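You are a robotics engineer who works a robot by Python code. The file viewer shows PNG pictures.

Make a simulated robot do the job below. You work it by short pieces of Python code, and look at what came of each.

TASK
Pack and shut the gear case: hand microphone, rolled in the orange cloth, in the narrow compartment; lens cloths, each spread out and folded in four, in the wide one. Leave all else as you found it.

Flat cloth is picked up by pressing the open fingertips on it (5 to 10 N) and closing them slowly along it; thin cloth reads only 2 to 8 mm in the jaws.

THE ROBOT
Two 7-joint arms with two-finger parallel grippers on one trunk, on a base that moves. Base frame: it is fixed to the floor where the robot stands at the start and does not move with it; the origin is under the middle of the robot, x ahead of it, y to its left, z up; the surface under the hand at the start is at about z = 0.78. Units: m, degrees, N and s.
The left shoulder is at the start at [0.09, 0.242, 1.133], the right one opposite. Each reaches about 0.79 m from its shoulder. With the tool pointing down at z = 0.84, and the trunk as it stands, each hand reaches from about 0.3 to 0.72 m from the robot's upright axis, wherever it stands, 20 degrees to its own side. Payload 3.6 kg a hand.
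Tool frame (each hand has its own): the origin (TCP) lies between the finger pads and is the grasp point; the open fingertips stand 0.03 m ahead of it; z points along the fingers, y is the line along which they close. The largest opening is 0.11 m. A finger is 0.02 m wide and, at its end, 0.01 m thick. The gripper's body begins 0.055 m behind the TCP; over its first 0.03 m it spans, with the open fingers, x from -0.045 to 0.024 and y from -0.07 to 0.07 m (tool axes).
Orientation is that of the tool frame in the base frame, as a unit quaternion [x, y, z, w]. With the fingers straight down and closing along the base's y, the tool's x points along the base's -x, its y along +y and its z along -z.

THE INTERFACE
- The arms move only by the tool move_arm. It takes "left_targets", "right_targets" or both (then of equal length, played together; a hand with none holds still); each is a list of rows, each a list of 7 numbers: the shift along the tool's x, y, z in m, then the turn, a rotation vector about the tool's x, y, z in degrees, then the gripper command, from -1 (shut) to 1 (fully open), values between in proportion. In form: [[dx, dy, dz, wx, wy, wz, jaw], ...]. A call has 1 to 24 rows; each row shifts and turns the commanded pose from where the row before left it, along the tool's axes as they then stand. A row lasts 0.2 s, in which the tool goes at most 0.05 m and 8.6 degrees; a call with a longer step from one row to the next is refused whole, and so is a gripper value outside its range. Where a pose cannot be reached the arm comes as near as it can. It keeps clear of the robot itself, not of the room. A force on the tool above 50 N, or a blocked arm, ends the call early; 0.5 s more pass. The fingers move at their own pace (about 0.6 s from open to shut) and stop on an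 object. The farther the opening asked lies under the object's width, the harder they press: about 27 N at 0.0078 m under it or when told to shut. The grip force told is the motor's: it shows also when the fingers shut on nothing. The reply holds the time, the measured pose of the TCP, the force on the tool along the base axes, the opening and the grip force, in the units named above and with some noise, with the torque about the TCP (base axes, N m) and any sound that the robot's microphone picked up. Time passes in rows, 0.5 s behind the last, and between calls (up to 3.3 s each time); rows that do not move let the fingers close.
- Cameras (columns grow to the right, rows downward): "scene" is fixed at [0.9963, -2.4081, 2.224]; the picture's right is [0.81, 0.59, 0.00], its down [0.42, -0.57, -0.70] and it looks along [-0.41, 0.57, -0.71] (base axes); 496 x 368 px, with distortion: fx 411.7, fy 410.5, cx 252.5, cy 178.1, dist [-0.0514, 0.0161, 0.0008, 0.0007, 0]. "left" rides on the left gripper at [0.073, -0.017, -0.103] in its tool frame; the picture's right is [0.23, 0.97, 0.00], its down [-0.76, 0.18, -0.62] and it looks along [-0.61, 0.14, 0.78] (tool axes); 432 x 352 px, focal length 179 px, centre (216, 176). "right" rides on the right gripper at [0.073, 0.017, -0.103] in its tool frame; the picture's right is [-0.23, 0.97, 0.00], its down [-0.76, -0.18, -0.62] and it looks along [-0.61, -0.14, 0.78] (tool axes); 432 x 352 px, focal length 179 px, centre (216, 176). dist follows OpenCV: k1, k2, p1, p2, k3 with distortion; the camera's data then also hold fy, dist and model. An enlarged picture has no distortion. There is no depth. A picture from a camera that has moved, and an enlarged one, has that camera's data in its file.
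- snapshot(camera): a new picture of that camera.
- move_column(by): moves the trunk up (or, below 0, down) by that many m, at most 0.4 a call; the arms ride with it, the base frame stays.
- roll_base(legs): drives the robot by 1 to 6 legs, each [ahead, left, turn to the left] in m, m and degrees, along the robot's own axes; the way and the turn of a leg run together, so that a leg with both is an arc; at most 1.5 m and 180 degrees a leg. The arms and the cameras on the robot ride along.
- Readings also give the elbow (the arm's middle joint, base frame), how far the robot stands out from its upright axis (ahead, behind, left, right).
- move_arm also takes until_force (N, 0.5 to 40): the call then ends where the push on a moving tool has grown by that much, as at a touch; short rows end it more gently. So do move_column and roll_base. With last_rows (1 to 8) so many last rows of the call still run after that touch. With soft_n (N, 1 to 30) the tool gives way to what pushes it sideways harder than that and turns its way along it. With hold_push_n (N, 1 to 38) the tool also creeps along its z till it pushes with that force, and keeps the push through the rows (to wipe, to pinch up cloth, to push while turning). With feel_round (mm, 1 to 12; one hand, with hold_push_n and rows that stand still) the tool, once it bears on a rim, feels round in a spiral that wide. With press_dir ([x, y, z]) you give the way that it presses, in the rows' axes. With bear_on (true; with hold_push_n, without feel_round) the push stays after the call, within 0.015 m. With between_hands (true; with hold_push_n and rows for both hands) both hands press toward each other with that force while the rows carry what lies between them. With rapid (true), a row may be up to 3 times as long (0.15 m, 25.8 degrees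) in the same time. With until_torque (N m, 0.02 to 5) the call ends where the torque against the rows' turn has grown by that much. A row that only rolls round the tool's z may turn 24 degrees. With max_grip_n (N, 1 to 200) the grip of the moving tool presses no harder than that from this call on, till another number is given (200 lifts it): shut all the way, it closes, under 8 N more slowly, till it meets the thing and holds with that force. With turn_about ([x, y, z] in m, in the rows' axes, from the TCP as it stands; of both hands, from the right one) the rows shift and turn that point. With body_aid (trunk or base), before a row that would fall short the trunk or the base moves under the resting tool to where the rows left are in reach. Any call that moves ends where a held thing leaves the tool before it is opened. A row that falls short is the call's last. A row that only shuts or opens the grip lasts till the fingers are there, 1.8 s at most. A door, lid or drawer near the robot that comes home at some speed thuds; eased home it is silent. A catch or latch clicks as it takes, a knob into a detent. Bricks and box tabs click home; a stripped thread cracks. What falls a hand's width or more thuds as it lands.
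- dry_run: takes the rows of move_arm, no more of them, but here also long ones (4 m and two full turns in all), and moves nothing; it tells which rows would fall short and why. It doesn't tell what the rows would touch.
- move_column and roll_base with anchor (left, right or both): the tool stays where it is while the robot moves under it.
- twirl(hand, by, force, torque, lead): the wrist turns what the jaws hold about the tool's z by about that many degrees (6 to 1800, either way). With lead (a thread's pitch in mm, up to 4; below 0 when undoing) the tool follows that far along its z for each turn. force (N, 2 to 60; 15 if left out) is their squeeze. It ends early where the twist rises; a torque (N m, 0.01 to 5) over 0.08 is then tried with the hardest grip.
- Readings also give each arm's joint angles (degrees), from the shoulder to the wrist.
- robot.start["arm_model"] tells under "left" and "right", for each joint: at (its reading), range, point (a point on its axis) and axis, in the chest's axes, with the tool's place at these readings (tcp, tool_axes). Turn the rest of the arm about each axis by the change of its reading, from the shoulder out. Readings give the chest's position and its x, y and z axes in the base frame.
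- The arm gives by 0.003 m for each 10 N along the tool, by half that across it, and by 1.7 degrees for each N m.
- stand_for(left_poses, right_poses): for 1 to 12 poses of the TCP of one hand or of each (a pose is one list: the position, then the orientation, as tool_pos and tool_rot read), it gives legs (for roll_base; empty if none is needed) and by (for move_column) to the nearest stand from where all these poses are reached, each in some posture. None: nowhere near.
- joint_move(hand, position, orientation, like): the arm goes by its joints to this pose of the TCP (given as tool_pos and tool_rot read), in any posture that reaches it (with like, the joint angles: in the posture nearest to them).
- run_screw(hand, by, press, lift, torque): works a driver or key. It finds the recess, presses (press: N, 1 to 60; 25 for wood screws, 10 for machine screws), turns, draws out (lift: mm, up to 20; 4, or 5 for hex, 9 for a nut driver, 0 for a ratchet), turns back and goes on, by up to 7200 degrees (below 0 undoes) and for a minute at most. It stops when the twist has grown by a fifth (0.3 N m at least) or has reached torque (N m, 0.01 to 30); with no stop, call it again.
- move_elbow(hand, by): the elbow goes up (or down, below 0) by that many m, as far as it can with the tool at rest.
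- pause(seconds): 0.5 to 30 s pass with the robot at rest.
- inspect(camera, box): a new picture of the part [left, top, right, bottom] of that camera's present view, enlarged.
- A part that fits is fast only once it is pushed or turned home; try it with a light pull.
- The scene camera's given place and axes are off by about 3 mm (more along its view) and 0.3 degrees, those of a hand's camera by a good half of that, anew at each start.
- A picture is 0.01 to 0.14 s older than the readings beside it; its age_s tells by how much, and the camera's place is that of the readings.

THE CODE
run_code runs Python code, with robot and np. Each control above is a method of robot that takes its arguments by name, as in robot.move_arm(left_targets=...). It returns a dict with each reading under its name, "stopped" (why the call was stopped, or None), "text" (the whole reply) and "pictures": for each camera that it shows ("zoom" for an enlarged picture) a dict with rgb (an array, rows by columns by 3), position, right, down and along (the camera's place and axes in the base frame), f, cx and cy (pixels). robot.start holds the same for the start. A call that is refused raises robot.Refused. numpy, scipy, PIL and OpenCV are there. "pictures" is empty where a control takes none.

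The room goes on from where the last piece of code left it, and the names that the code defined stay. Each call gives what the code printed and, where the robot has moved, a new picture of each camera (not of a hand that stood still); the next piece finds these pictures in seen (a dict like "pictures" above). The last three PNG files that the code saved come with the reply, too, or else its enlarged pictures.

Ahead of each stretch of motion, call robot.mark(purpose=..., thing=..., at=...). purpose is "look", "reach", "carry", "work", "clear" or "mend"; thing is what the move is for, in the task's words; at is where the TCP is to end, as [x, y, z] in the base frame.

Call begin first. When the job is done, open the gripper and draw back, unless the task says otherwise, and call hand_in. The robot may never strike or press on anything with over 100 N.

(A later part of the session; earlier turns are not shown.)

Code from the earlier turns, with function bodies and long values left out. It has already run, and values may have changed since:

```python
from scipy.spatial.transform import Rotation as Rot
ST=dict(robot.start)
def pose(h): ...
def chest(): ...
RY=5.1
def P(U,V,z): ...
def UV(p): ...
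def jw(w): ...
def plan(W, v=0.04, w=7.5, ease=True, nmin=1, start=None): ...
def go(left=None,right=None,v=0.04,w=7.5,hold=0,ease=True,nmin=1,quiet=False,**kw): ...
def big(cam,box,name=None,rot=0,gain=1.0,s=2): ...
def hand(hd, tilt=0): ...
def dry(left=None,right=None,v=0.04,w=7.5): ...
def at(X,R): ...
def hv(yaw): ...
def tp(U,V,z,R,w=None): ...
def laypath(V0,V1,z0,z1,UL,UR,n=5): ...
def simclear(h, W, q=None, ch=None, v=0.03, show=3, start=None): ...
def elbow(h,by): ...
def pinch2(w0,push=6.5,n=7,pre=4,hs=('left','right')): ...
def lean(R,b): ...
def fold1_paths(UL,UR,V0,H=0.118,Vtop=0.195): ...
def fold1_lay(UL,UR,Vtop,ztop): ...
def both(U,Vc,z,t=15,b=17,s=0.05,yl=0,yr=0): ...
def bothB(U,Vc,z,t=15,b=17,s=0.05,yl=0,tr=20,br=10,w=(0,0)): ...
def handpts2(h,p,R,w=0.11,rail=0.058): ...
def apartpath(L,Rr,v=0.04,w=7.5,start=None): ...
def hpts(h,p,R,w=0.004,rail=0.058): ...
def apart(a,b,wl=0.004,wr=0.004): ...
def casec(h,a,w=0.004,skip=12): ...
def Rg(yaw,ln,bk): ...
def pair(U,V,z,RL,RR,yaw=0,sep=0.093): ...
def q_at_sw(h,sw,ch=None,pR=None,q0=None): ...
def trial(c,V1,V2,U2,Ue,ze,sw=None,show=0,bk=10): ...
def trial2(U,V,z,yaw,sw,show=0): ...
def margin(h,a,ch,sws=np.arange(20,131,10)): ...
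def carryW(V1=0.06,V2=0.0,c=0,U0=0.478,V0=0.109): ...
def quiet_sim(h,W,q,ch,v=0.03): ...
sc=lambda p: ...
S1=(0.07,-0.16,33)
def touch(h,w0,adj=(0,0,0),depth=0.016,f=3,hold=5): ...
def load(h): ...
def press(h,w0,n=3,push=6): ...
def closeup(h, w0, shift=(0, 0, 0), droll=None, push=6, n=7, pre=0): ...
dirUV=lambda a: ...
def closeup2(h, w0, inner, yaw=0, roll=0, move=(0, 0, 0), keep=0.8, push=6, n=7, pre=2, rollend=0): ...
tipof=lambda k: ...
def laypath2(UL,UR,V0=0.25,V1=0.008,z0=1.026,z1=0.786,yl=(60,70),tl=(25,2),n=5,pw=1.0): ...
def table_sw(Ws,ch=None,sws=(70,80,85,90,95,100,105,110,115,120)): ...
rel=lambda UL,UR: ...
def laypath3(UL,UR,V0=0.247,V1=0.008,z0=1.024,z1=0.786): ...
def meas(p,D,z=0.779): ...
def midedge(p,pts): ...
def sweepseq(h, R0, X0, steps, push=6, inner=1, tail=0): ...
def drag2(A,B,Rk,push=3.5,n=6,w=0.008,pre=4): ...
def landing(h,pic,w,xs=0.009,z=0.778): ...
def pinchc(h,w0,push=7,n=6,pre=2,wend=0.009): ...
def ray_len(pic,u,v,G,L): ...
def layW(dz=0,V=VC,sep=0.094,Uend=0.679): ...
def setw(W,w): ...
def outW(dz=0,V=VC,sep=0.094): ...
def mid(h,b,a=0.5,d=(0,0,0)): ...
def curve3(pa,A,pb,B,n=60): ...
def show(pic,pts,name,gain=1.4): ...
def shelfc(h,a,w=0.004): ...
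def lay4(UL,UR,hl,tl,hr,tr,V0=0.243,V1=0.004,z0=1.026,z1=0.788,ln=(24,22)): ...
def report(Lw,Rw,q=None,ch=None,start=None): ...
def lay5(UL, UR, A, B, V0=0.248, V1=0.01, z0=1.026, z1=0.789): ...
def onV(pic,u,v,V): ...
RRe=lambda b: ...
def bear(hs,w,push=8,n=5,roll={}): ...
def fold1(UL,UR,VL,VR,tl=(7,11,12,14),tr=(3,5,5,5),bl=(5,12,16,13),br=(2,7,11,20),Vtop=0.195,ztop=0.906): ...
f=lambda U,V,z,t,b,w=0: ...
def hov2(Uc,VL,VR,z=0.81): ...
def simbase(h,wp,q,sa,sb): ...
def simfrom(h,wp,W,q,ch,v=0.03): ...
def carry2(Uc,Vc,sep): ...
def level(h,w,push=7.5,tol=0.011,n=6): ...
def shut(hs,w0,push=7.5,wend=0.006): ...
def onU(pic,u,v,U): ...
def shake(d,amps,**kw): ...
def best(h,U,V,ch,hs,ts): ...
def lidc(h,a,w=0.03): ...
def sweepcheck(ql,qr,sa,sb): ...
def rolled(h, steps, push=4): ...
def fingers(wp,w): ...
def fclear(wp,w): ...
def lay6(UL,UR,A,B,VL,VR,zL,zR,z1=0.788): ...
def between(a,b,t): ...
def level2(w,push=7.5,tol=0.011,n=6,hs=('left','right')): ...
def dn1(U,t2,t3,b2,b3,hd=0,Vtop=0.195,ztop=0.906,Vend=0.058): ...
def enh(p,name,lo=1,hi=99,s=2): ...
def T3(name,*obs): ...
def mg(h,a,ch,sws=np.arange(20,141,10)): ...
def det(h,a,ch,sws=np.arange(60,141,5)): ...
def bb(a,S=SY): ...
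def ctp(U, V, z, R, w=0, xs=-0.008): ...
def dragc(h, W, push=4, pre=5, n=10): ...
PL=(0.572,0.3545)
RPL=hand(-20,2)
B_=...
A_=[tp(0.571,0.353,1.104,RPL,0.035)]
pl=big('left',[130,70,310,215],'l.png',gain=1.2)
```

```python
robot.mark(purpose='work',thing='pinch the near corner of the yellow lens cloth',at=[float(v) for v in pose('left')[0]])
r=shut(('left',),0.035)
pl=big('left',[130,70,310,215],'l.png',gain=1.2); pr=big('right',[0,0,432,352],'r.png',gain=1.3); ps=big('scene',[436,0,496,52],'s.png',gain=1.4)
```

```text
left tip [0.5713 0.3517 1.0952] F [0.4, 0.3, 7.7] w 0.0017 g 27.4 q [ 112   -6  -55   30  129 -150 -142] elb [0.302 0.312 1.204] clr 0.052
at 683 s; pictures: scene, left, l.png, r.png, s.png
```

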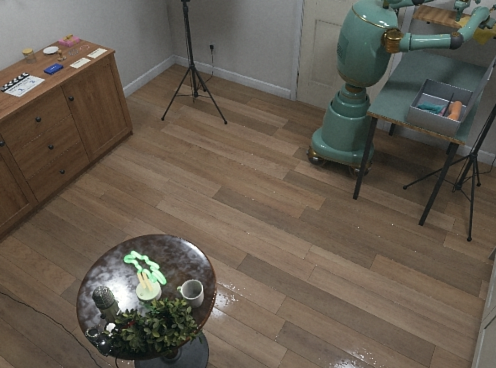

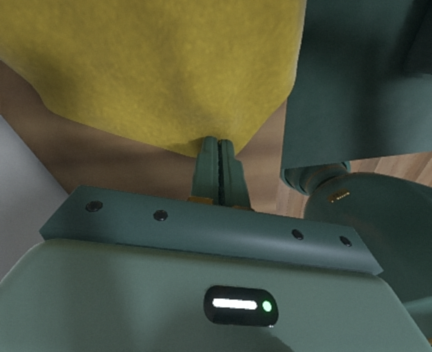

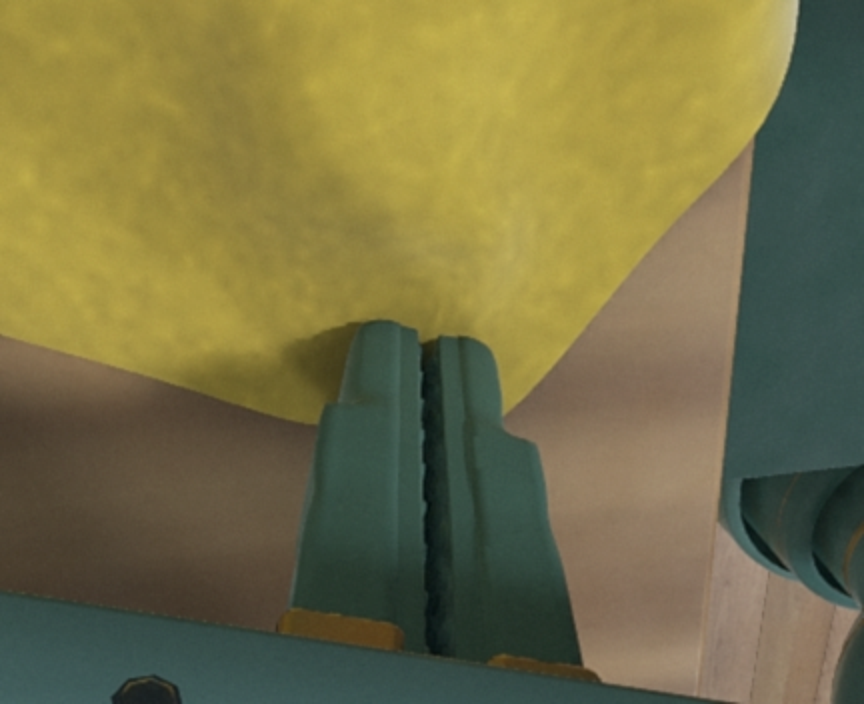

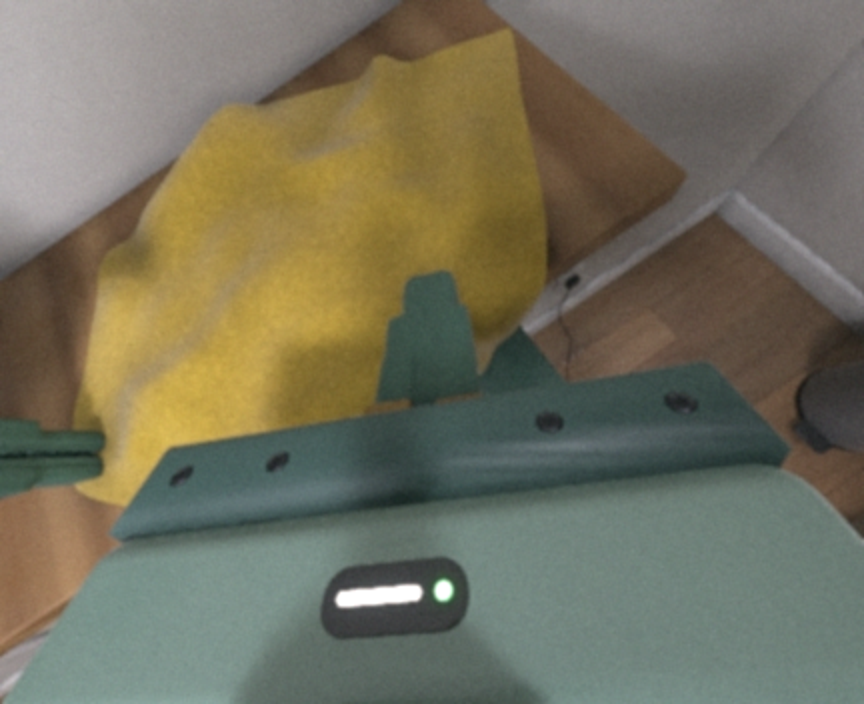

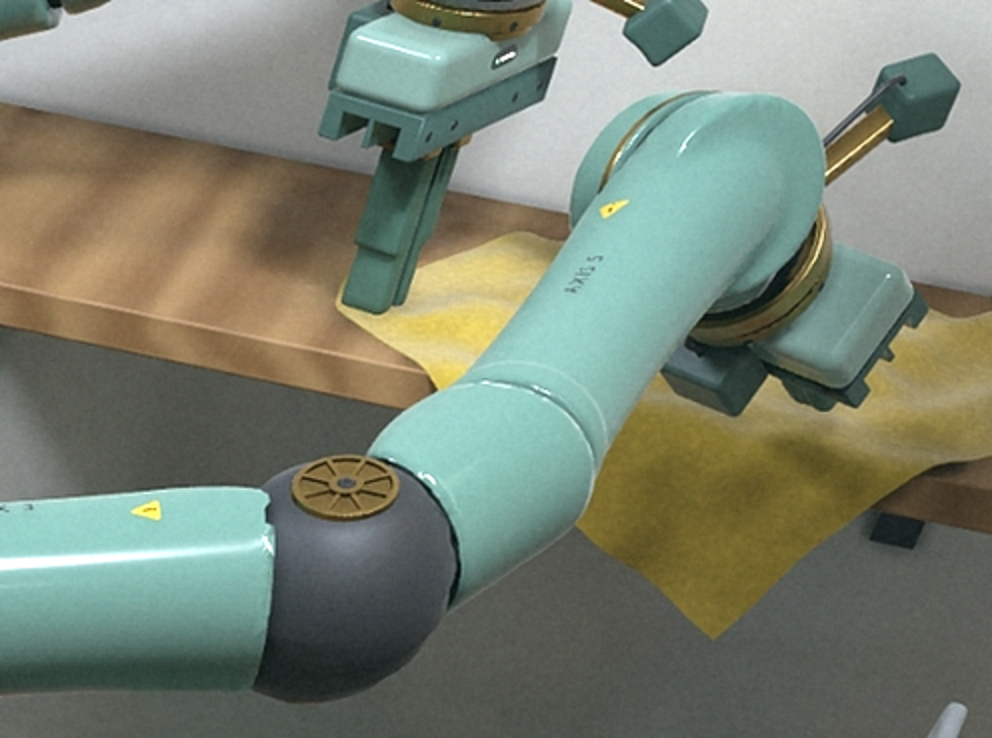

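```python
A_=[tp(0.566,0.349,1.108,hand(-18,4),0),tp(0.532,0.318,1.116,hand(-2,10),0)]
s,_=quiet_sim('left',A_,None,None);print(s,dry(A_,None))
robot.mark(purpose='carry',thing='near corner of the yellow lens cloth',at=[float(v) for v in A_[-1][0]])
if float(s.split()[3])>=22: r=go(A_,None,v=0.012,hold=1)
pl=big('left',[0,0,432,352],'l.png',gain=1.2); pr=big('right',[0,0,432,352],'r.png',gain=1.3); ps=big('scene',[430,0,496,56],'s.png',gain=1.4)
```

```text
left min clearance 47 mm max err 0.000 end swivel 103 True
  left tip [0.5321 0.3199 1.1129] F [0.6, 0.1, -0.2] w 0.0017 g 27.1 q [ 112   12  -66   70  140 -139 -108] elb [0.247 0.39  1.197] clr 0.047
at 685 s; pictures: scene, left, l.png, r.png, s.png
```

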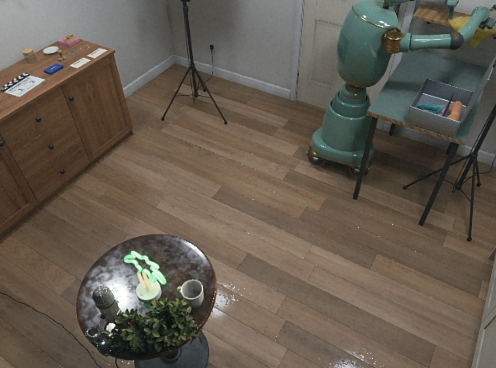

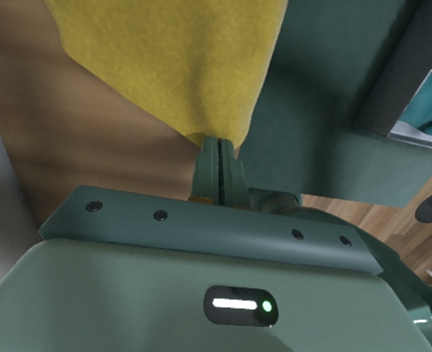

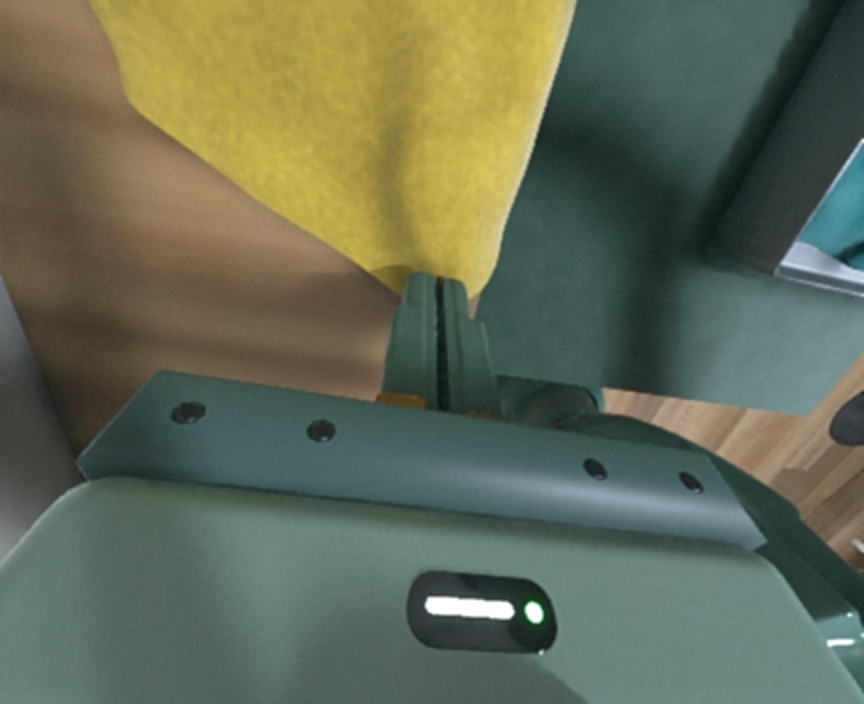

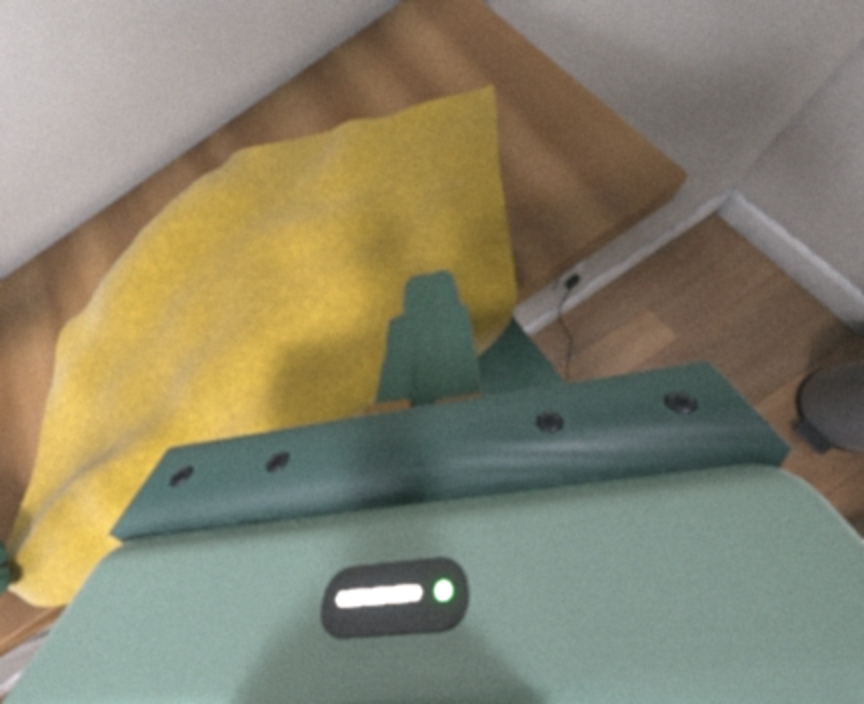

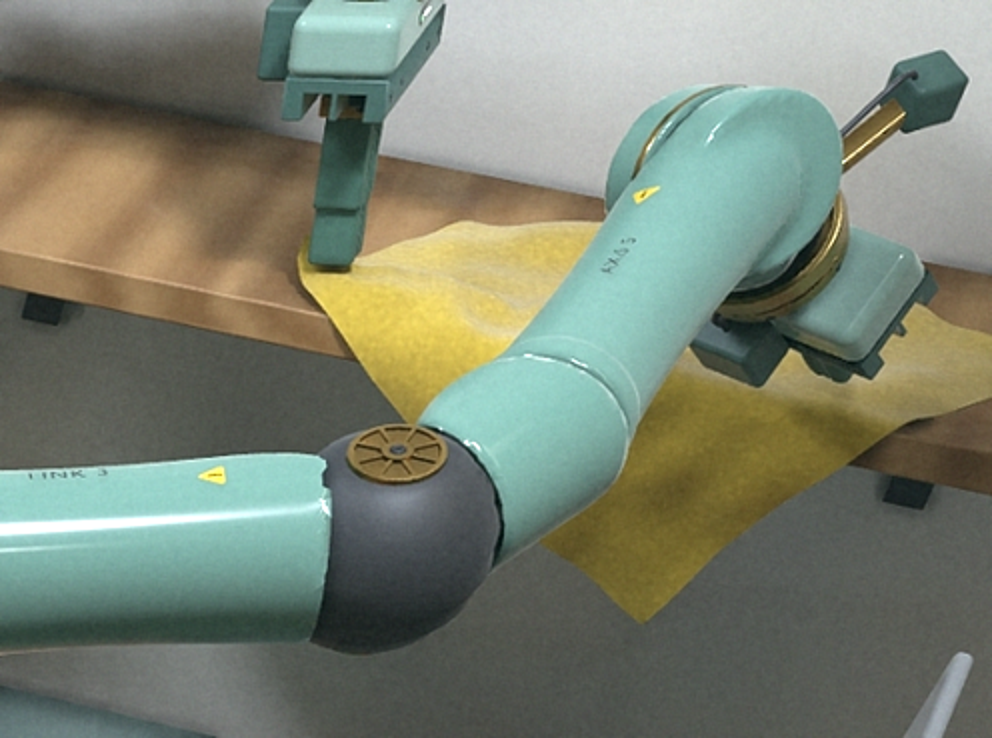

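```python
for V in(0.26,0.28,0.30): print(V,np.round(onV(ps,642,624,V),3))
meas(pr,{'BR':(493,86,1.097),'cross':(517,300,1.097),'back':(240,150,1.10),'back2':(62,330,1.10)})
ch=chest()
for U,V,hd,t in((0.735,0.308,66,54),(0.745,0.40,62,55),(0.75,0.41,60,56),(0.75,0.42,55,56)): print(det('right',ctp(U,V,1.098,hand(hd,t)),ch,np.arange(30,141,10)),round(apart(pose('left'),ctp(U,V,1.098,hand(hd,t))),3))
```

```text
0.26 [0.727 0.26  0.994]
0.28 [0.726 0.28  0.985]
0.3 [0.726 0.3   0.976]
  BR [0.862 0.407 1.097];  cross [0.798 0.296 1.097];  back [0.722 0.474 1.1  ];  back2 [0.577 0.436 1.1  ];
(44, 110, 5, 44, 151) 0.091
(22, 140, 4, 22, 93) 0.047
(17, 140, 4, 17, 85) 0.042
(12, 90, 4, 12, 83) 0.022
at 685 s; pictures: none, as the robot has not moved
```

```python
B_=[ctp(0.737,0.307,1.104,hand(68,55))]
robot.mark(purpose='work',thing='raise the hanging corner of the yellow lens cloth',at=[float(v) for v in ctp(0.748,0.395,1.097,hand(68,55))[0]])
r=go(None,B_,v=0.02,hold=1,quiet=True)
e=ctp(0.748,0.393,1.098,hand(68,55));print(dry(None,[e]),apart(pose('left'),e))
r=dragc('right',[(0.748,0.393,hand(68,55))],pre=5,n=11)
pl=big('left',[0,0,432,352],'l.png',gain=1.2); pr=big('right',[0,0,432,352],'r.png',gain=1.3); ps=big('scene',[430,0,496,56],'s.png',gain=1.4)
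```

```text
True 0.06898563127318039
  right tip [0.7489 0.3967 1.1048] F [-0.6, -1.5, 3.0] w 0.0 g 21.5 q [ 108   10  -80   48 -117   56   -4] elb [ 0.587 -0.039  1.17 ]
at 690 s; pictures: scene, right, l.png, r.png, s.png
```

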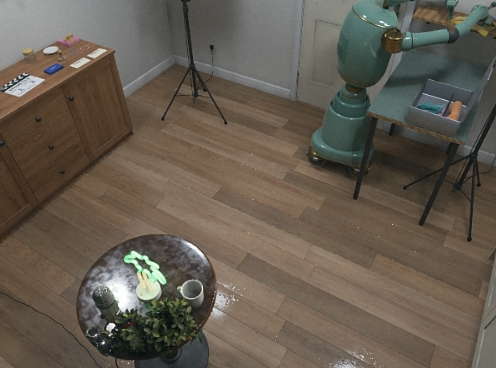

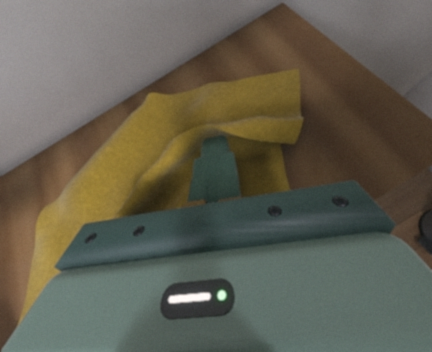

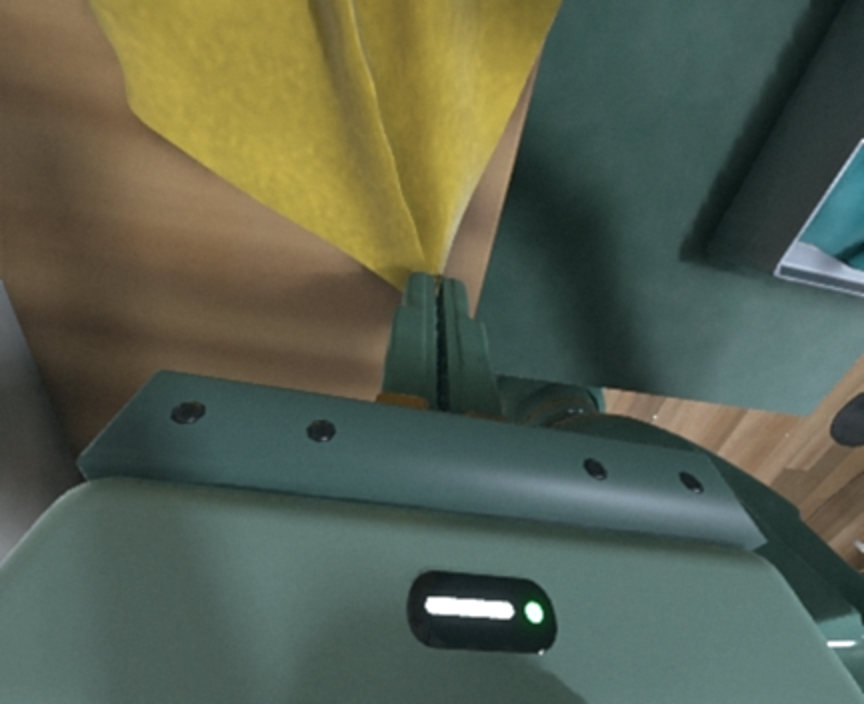

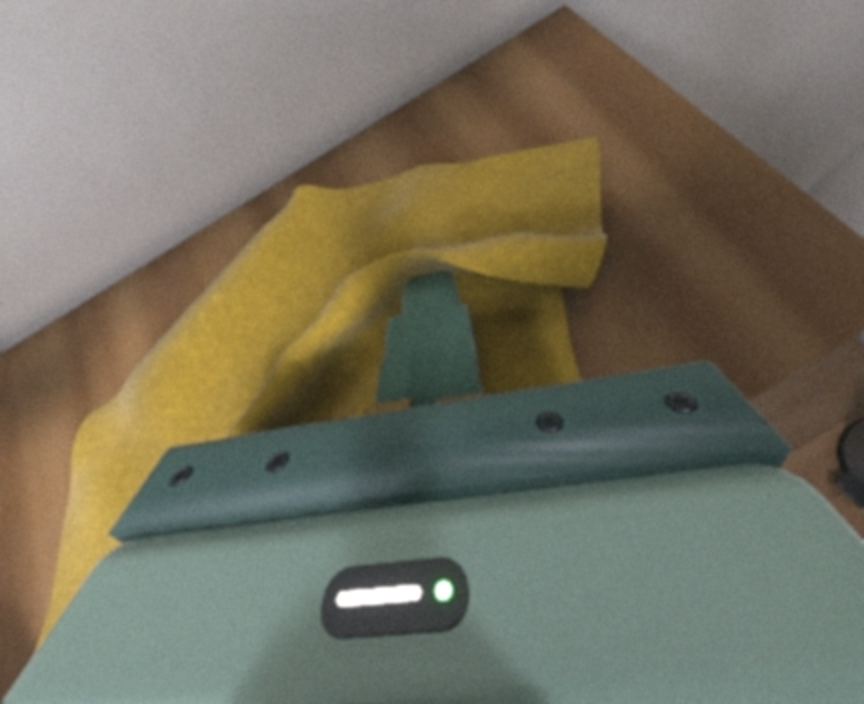

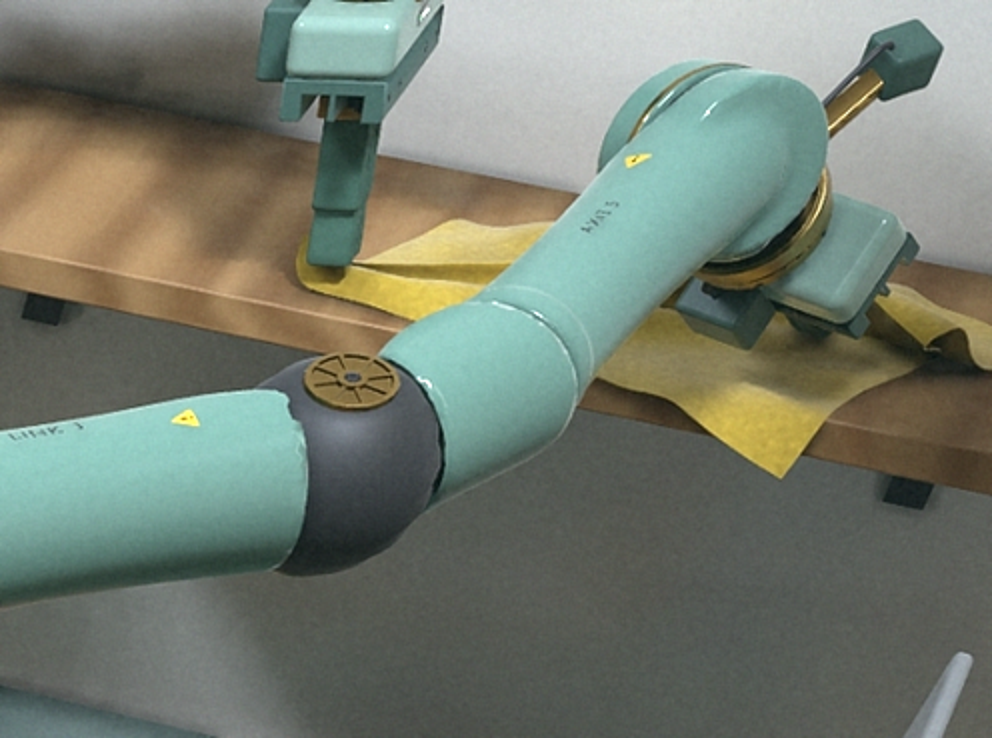

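```python
ps2=big('scene',[466,16,496,42],'s2.png',gain=1.4)
for z in(1.07,1.08,1.09,1.096): meas(ps,{'apex':(781,478,z)})
meas(ps,{'crossR':(822,424,1.096),'crossL':(672,398,1.097),'side':(930,355,1.097),'front':(600,378,1.097),'shelf edge':(900,437,1.096)})
```

```text
apex [0.76  0.277 1.07 ];
  apex [0.76  0.253 1.08 ];
  apex [0.76  0.229 1.09 ];
  apex [0.76  0.215 1.096];
  crossR [0.768 0.284 1.096];  crossL [0.701 0.276 1.097];  side [0.801 0.386 1.097];  front [0.667 0.282 1.097];  shelf edge [0.802 0.288 1.096];
at 690 s; pictures: s2.png
```

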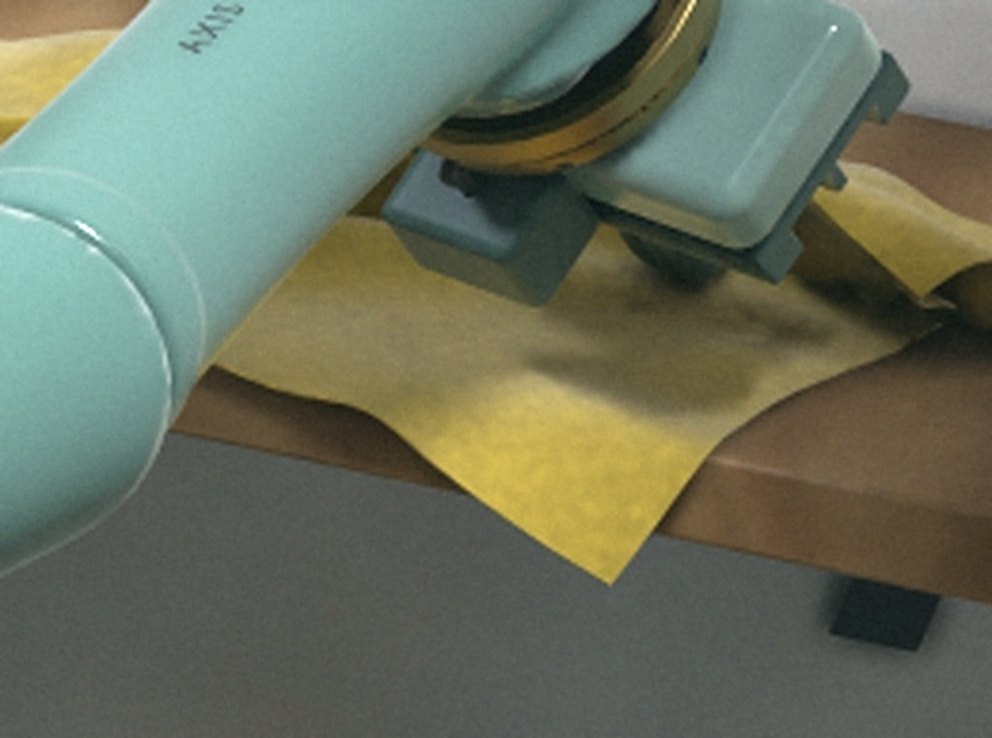

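```python
e=ctp(0.747,0.405,1.098,hand(68,55));print(dry(None,[e]),apart(pose('left'),e))
r=dragc('right',[(0.747,0.405,hand(68,55))],pre=1,n=3)
ps2=big('scene',[466,16,496,42],'s2.png',gain=1.4)
```

```text
True 0.06139870183572929
  right tip [0.7489 0.4093 1.1047] F [-1.0, -1.8, 2.9] w 0.0 g 20.9 q [ 108    6  -79   42 -115   55   -7] elb [ 0.574 -0.021  1.172]
at 691 s; pictures: scene, right, s2.png
```

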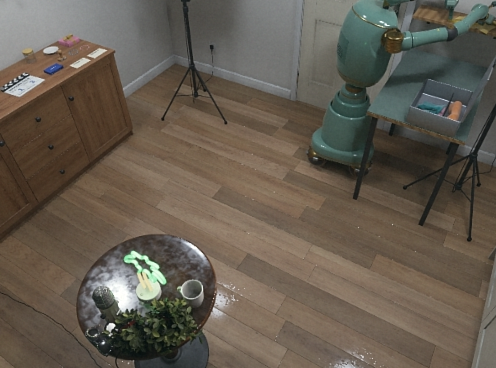

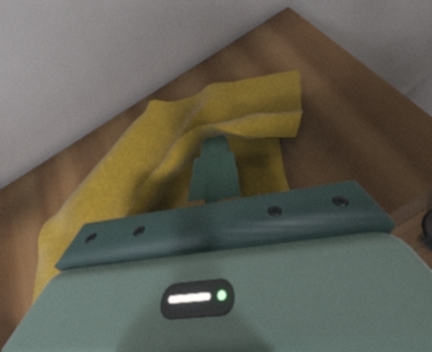

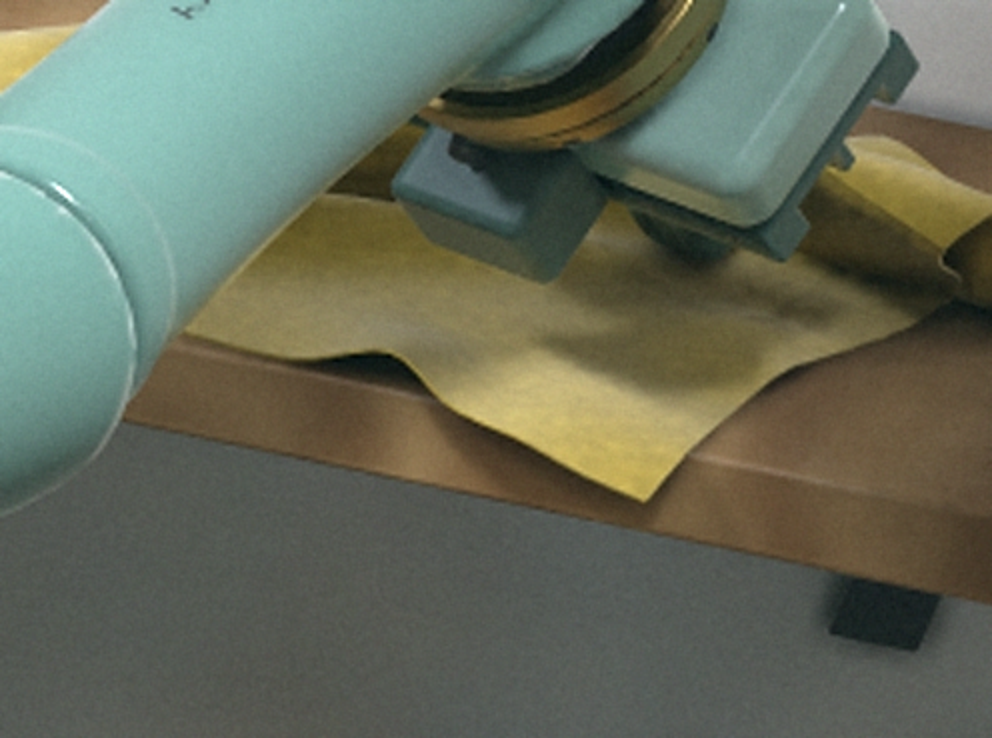

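```python
meas(ps2,{'apex':(648,502,1.087),'crossR':(690,453,1.093),'crossL':(455,410,1.093),'edge':(850,483,1.093)})
RS=lean(hand(0,3),50)
def rollto(R0,R1,a): return R0*Rot.from_rotvec((R0.inv()*R1).as_rotvec()*a)
R0=pose('right')[1]
B_=[tp(0.748,0.392,1.125,R0,0),tp(0.750,0.33,1.142,rollto(R0,RS,0.3),0.02),tp(0.753,0.275,1.14,rollto(R0,RS,0.75),0.055),tp(0.754,0.256,1.128,RS,0.075)]
rows,PO=plan({'right':B_},0.03);print([int(1000*shelfc('right',a,(a[2]+1)*.055)) for a in PO['right']],[int(1000*apart(pose('left'),a,0.004,(a[2]+1)*.055)) for a in PO['right']])
print(quiet_sim('right',B_,None,None),dry(None,B_))
robot.mark(purpose='reach',thing='second corner of the yellow lens cloth',at=[float(v) for v in B_[-1][0]])
r=go(None,B_,v=0.03,hold=1)
pr=big('right',[0,0,432,352],'r.png',gain=1.3); pr2=big('right',[120,60,300,210],'r2.png',gain=1.4); ps=big('scene',[440,0,496,50],'s.png',gain=1.4)
```

```text
apex [0.761 0.282 1.087];  crossR [0.765 0.297 1.093];  crossL [0.716 0.294 1.093];  edge [0.798 0.299 1.093];
[10, 22, 28, 30, 28, 25, 26, 32, 41, 50, 58, 66, 67] [64, 68, 70, 76, 85, 92, 94, 98, 104, 111, 119, 129, 133]
('right min clearance 99 mm max err 0.000 end swivel 69', array([ 104.8172,   33.0457,  -67.9526,   68.4392, -106.2111,   76.0322,   52.2623])) True
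  right tip [0.7542 0.2563 1.126 ] F [0.0, 0.0, -0.1] w 0.075 g 0.1 q [ 105   33  -68   69 -107   76   53] elb [ 0.635 -0.158  1.158]
at 694 s; pictures: scene, right, r.png, r2.png, s.png
```

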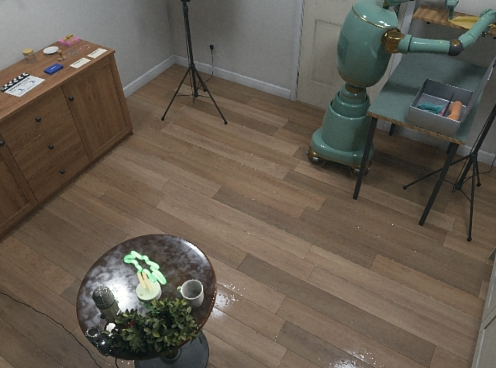

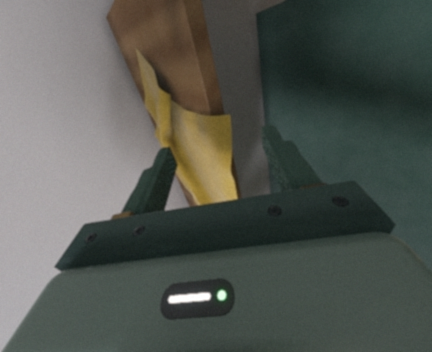

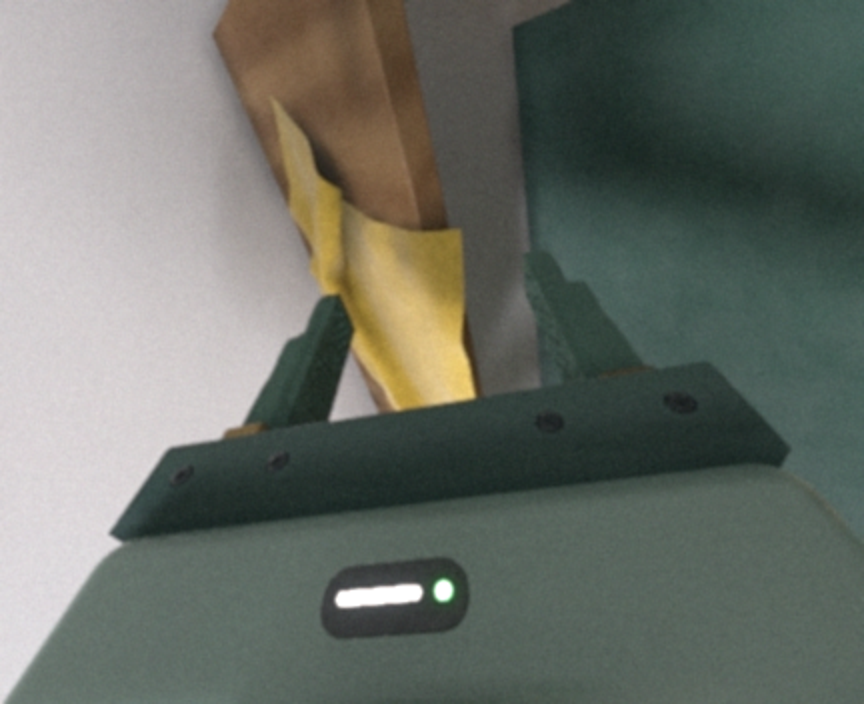

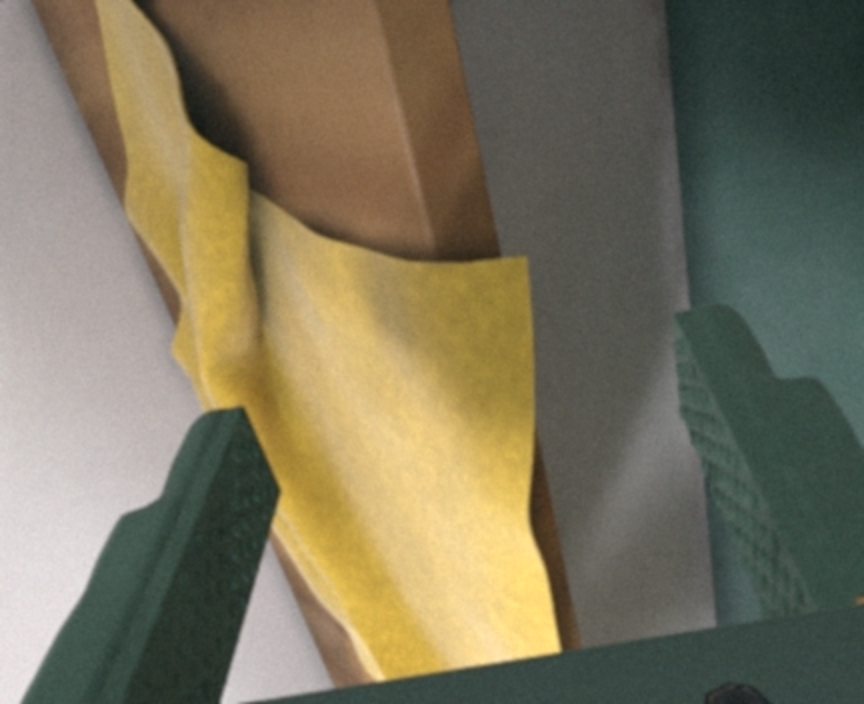

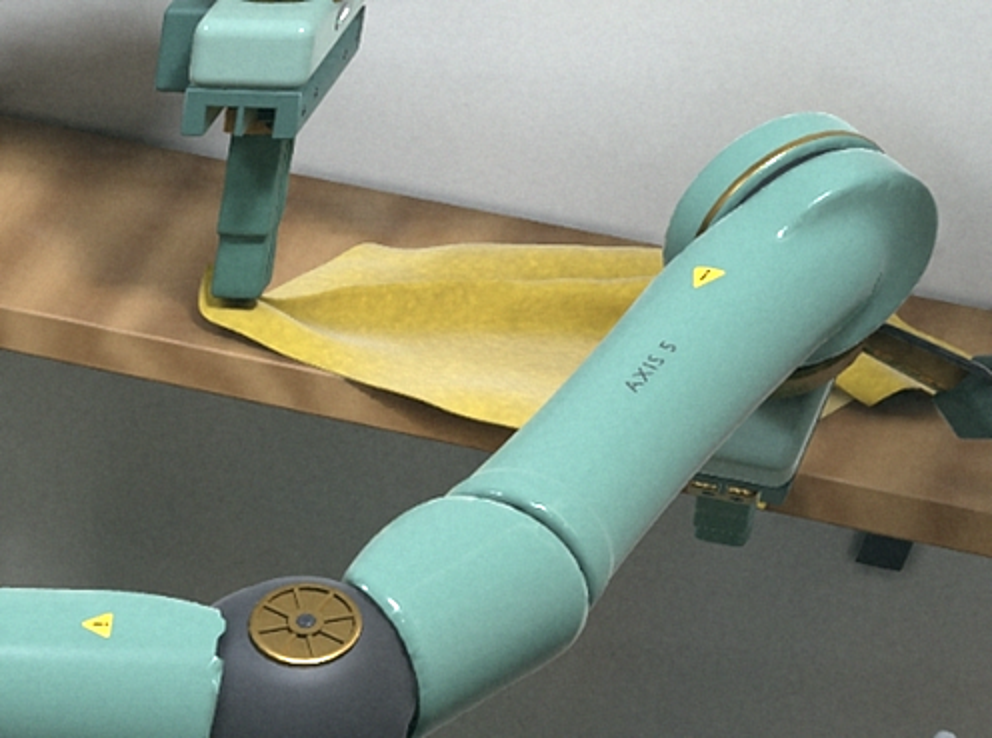

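```python
T3('apex',(pr2,527,257),(ps,763,508))
for z in(1.08,1.085,1.09): meas(pr2,{'apex':(527,257,z)})
meas(pr2,{'edge top':(432,250,1.096),'edge top2':(380,0,1.096),'cross':(435,262,1.097),'front':(531,510,1.097)})
print(onV(pr2,497,255,0.297))
```

```text
apex [0.763 0.285 1.081] [0.0007, 0.0007]
  apex [0.762 0.286 1.08 ];
  apex [0.764 0.28  1.085];
  apex [0.767 0.274 1.09 ];
  edge top [0.768 0.298 1.096];  edge top2 [0.816 0.295 1.096];  cross [0.766 0.297 1.097];  front [0.705 0.282 1.097];
[0.7613 0.297  1.0796]
at 694 s; pictures: none, as the robot has not moved
```

```python
def low(V,z,w,U=0.755,R=RS):
    yv=R.apply([0,1,0]);yv=yv if yv[2]>0 else -yv
    return (at(P(U,V,z)+yv*w/2,R),R,jw(w) if w>0 else -1)
B_=[low(0.262,1.081,0.072),low(0.2905,1.064,0.07)]
C_=[low(0.2915,1.082,0.06),low(0.292,1.098,0.045),low(0.293,1.099,0.02),low(0.294,1.0995,0.004),low(0.294,1.0995,0)]
print([round(1000*fclear(a,(a[2]+1)*.055),1) for a in B_+C_],[round(1000*shelfc('right',a,(a[2]+1)*.055)) for a in B_+C_],dry(None,B_+C_))
robot.mark(purpose='reach',thing='second corner of the yellow lens cloth',at=[float(v) for v in B_[-1][0]])
r=go(None,B_,v=0.014,hold=1)
pr2=big('right',[120,60,300,210],'r2.png',gain=1.4)
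```

```text
[np.float64(34.1), np.float64(10.8), np.float64(4.6), np.float64(4.4), np.float64(4.1), np.float64(3.8), np.float64(3.8)] [40, 24, 11, 10, 9, 8, 8] True
  right tip [0.7548 0.3134 1.0908] F [0.2, -0.4, 0.0] w 0.0711 g 0.0 q [ 103   23  -69   57 -107   71   50] elb [ 0.621 -0.104  1.148]
at 696 s; pictures: scene, right, r2.png
```

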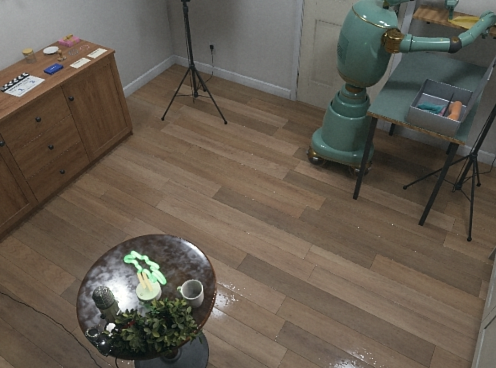

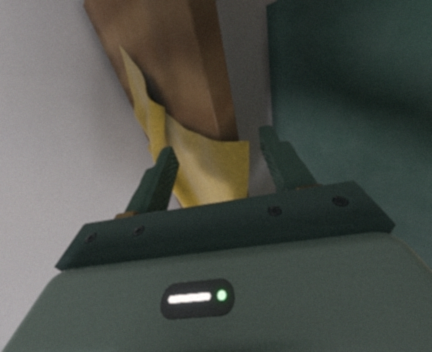

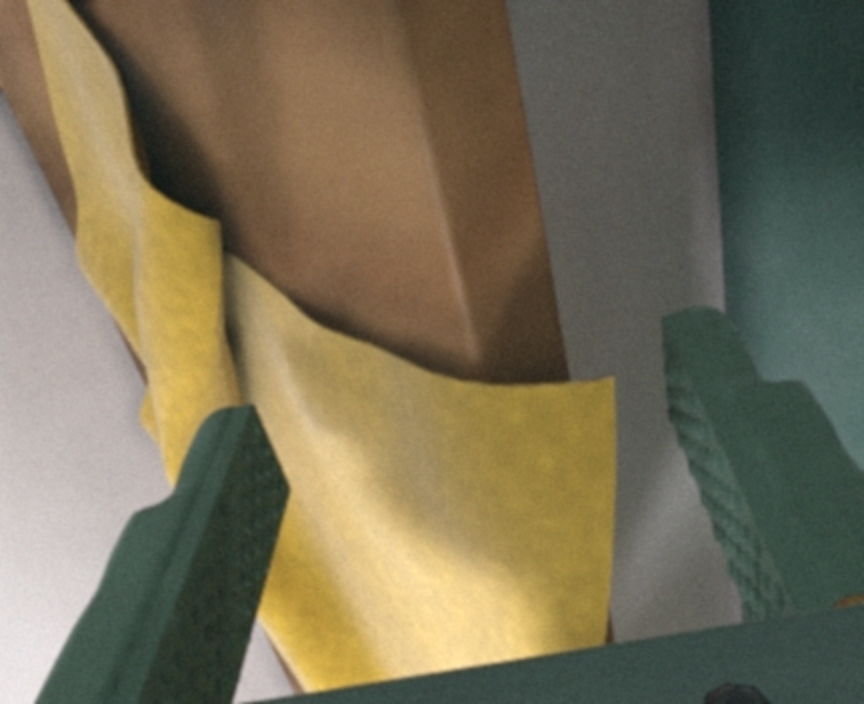

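```python
print([np.round(onV(pr2,614,377,V),4) for V in(0.275,0.28,0.285)])
robot.mark(purpose='work',thing='take the second corner of the yellow lens cloth',at=[float(v) for v in C_[-1][0]])
r=go(None,C_,v=0.007,hold=3)
pr2=big('right',[120,60,300,210],'r2.png',gain=1.4); pl=big('left',[0,0,432,352],'l.png',gain=1.2)
```

```text
[array([0.7691, 0.275 , 1.0903]), array([0.7657, 0.28  , 1.0854]), array([0.7623, 0.285 , 1.0804])]
  right tip [0.7549 0.2937 1.1024] F [-0.1, 1.0, 4.4] w 0.002 g 26.8 q [ 103   27  -68   62 -107   72   52] elb [ 0.628 -0.125  1.149]
at 698 s; pictures: scene, right, r2.png, l.png
```

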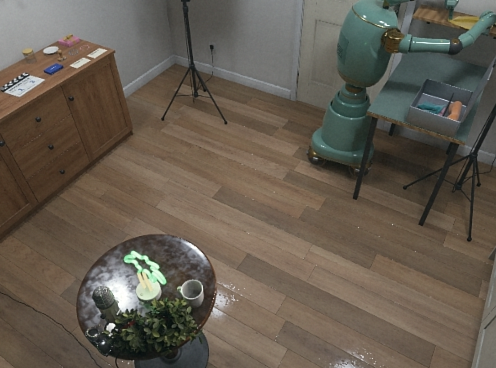

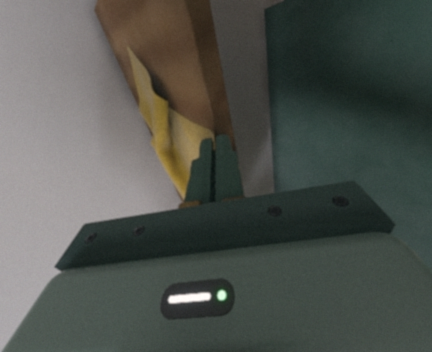

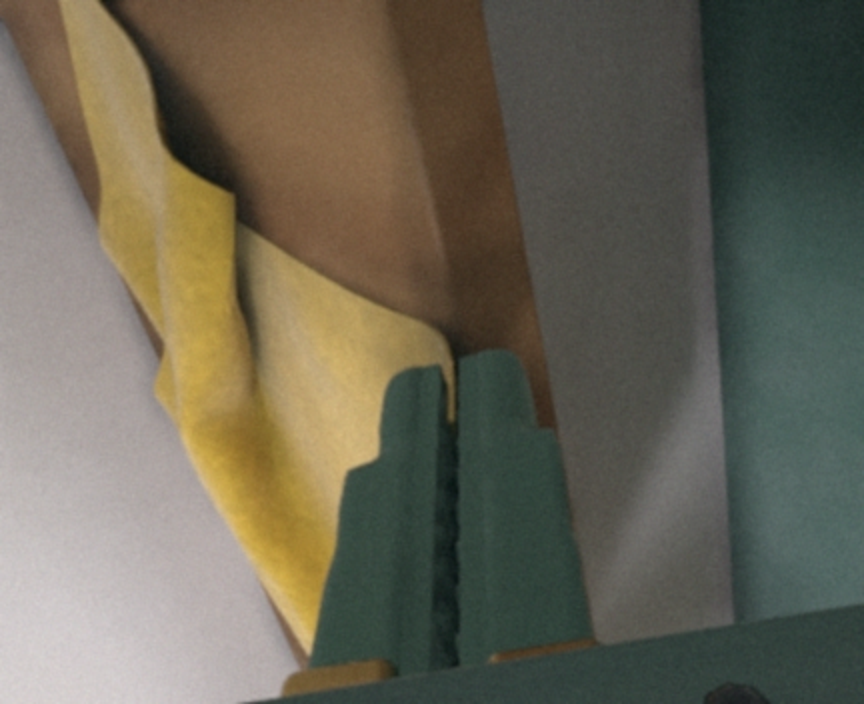

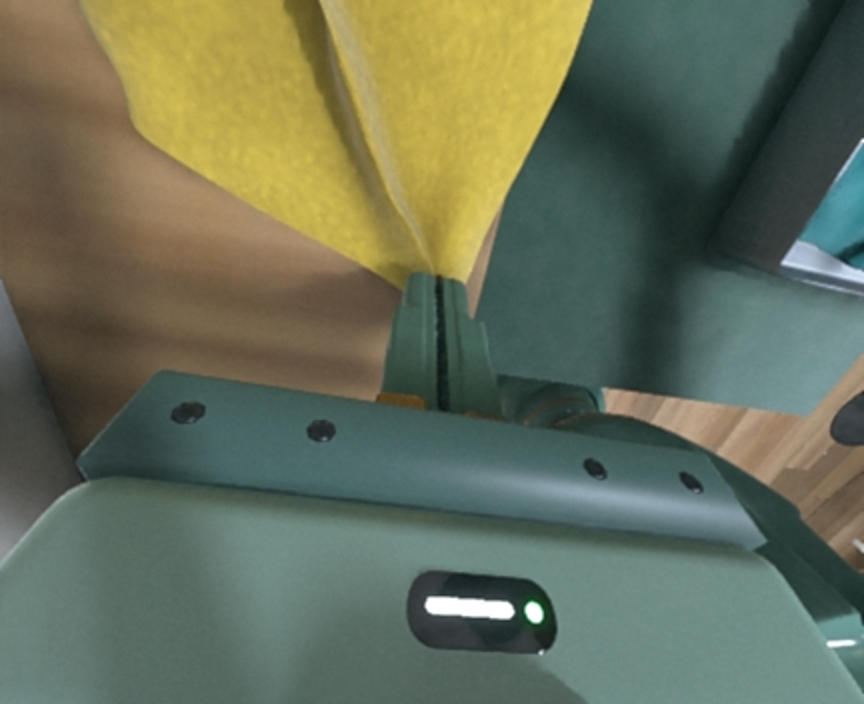

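```python
x,y,hd=ST['robot x, y, heading']; cur=(*UV([x,y,0])[:2],hd-RY)
Rw=[tp(0.752,0.288,1.115,lean(hand(3,5),47),0),tp(0.735,0.25,1.125,lean(hand(12,14),34),0)]
Lw=[tp(0.531,0.305,1.121,hand(2,12),0),tp(0.517,0.245,1.125,hand(9,15),0)]
report(Lw,Rw)
s,ql=quiet_sim('left',Lw,None,None);print(s)
s2,qr=quiet_sim('right',Rw,None,None);print(s2,np.round(qr),dry(Lw,Rw))
sweepcheck(ql,qr,cur,S1)
robot.mark(purpose='carry',thing='yellow lens cloth',at=[float(v) for v in Rw[-1][0]])
if float(s.split()[3])>=22: r=go(Lw,Rw,v=0.018)
pl=big('left',[0,0,432,352],'l.png'); pr=big('right',[0,0,432,352],'r.png'); ps=big('scene',[416,0,496,65],'s.png')
```

```text
shelf L [19 22 25 37 45]
shelf R [13 24 34 42 46]
apart [118 109  98  90  87]
case R 0.342
left min clearance 47 mm max err 0.000 end swivel 114
right min clearance 184 mm max err 0.000 end swivel 89 [ 115.   30.  -80.   75. -118.   84.   52.] True
[ 0.11 -0.07 37.6 ] l arm 50 shelf 35 lid 389 tip [0.52 0.25 1.13] | r arm 213 shelf 46 lid 208 tip [0.74 0.25 1.13] [0.25 0.39 1.22]
[ 0.1  -0.09 36.83] l arm 67 shelf 51 lid 378 tip [0.52 0.23 1.13] | r arm 231 shelf 61 lid 187 tip [0.73 0.23 1.13] [0.25 0.37 1.22]
[ 0.09 -0.1  36.07] l arm 82 shelf 69 lid 367 tip [0.51 0.21 1.13] | r arm 247 shelf 80 lid 166 tip [0.73 0.2  1.13] [0.25 0.35 1.22]
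[ 0.09 -0.12 35.3 ] l arm 82 shelf 87 lid 358 tip [0.51 0.18 1.13] | r arm 264 shelf 100 lid 145 tip [0.73 0.18 1.13] [0.25 0.34 1.22]
[ 0.08 -0.13 34.53] l arm 82 shelf 107 lid 350 tip [0.51 0.16 1.13] | r arm 282 shelf 122 lid 126 tip [0.73 0.16 1.13] [0.24 0.32 1.22]
[ 0.08 -0.15 33.77] l arm 82 shelf 127 lid 339 tip [0.51 0.14 1.13] | r arm 300 shelf 144 lid 108 tip [0.73 0.13 1.13] [0.24 0.3  1.22]
[ 0.07 -0.16 33.  ] l arm 82 shelf 147 lid 327 tip [0.51 0.12 1.13] | r arm 319 shelf 167 lid 90 tip [0.72 0.11 1.13] [0.24 0.29 1.22]
  left tip [0.517  0.2445 1.1246] F [0.5, 0.2, -0.8] w 0.0017 g 26.8 q [ 116   12  -70   86  138 -129  -87] elb [0.243 0.386 1.219] clr 0.051
  right tip [0.7352 0.2502 1.1226] F [-0.3, 0.5, -0.3] w 0.0017 g 27.1 q [ 115   30  -81   74 -118   85   52] elb [ 0.625 -0.145  1.201]
at 700 s; pictures: scene, right, left, l.png, r.png, s.png
```

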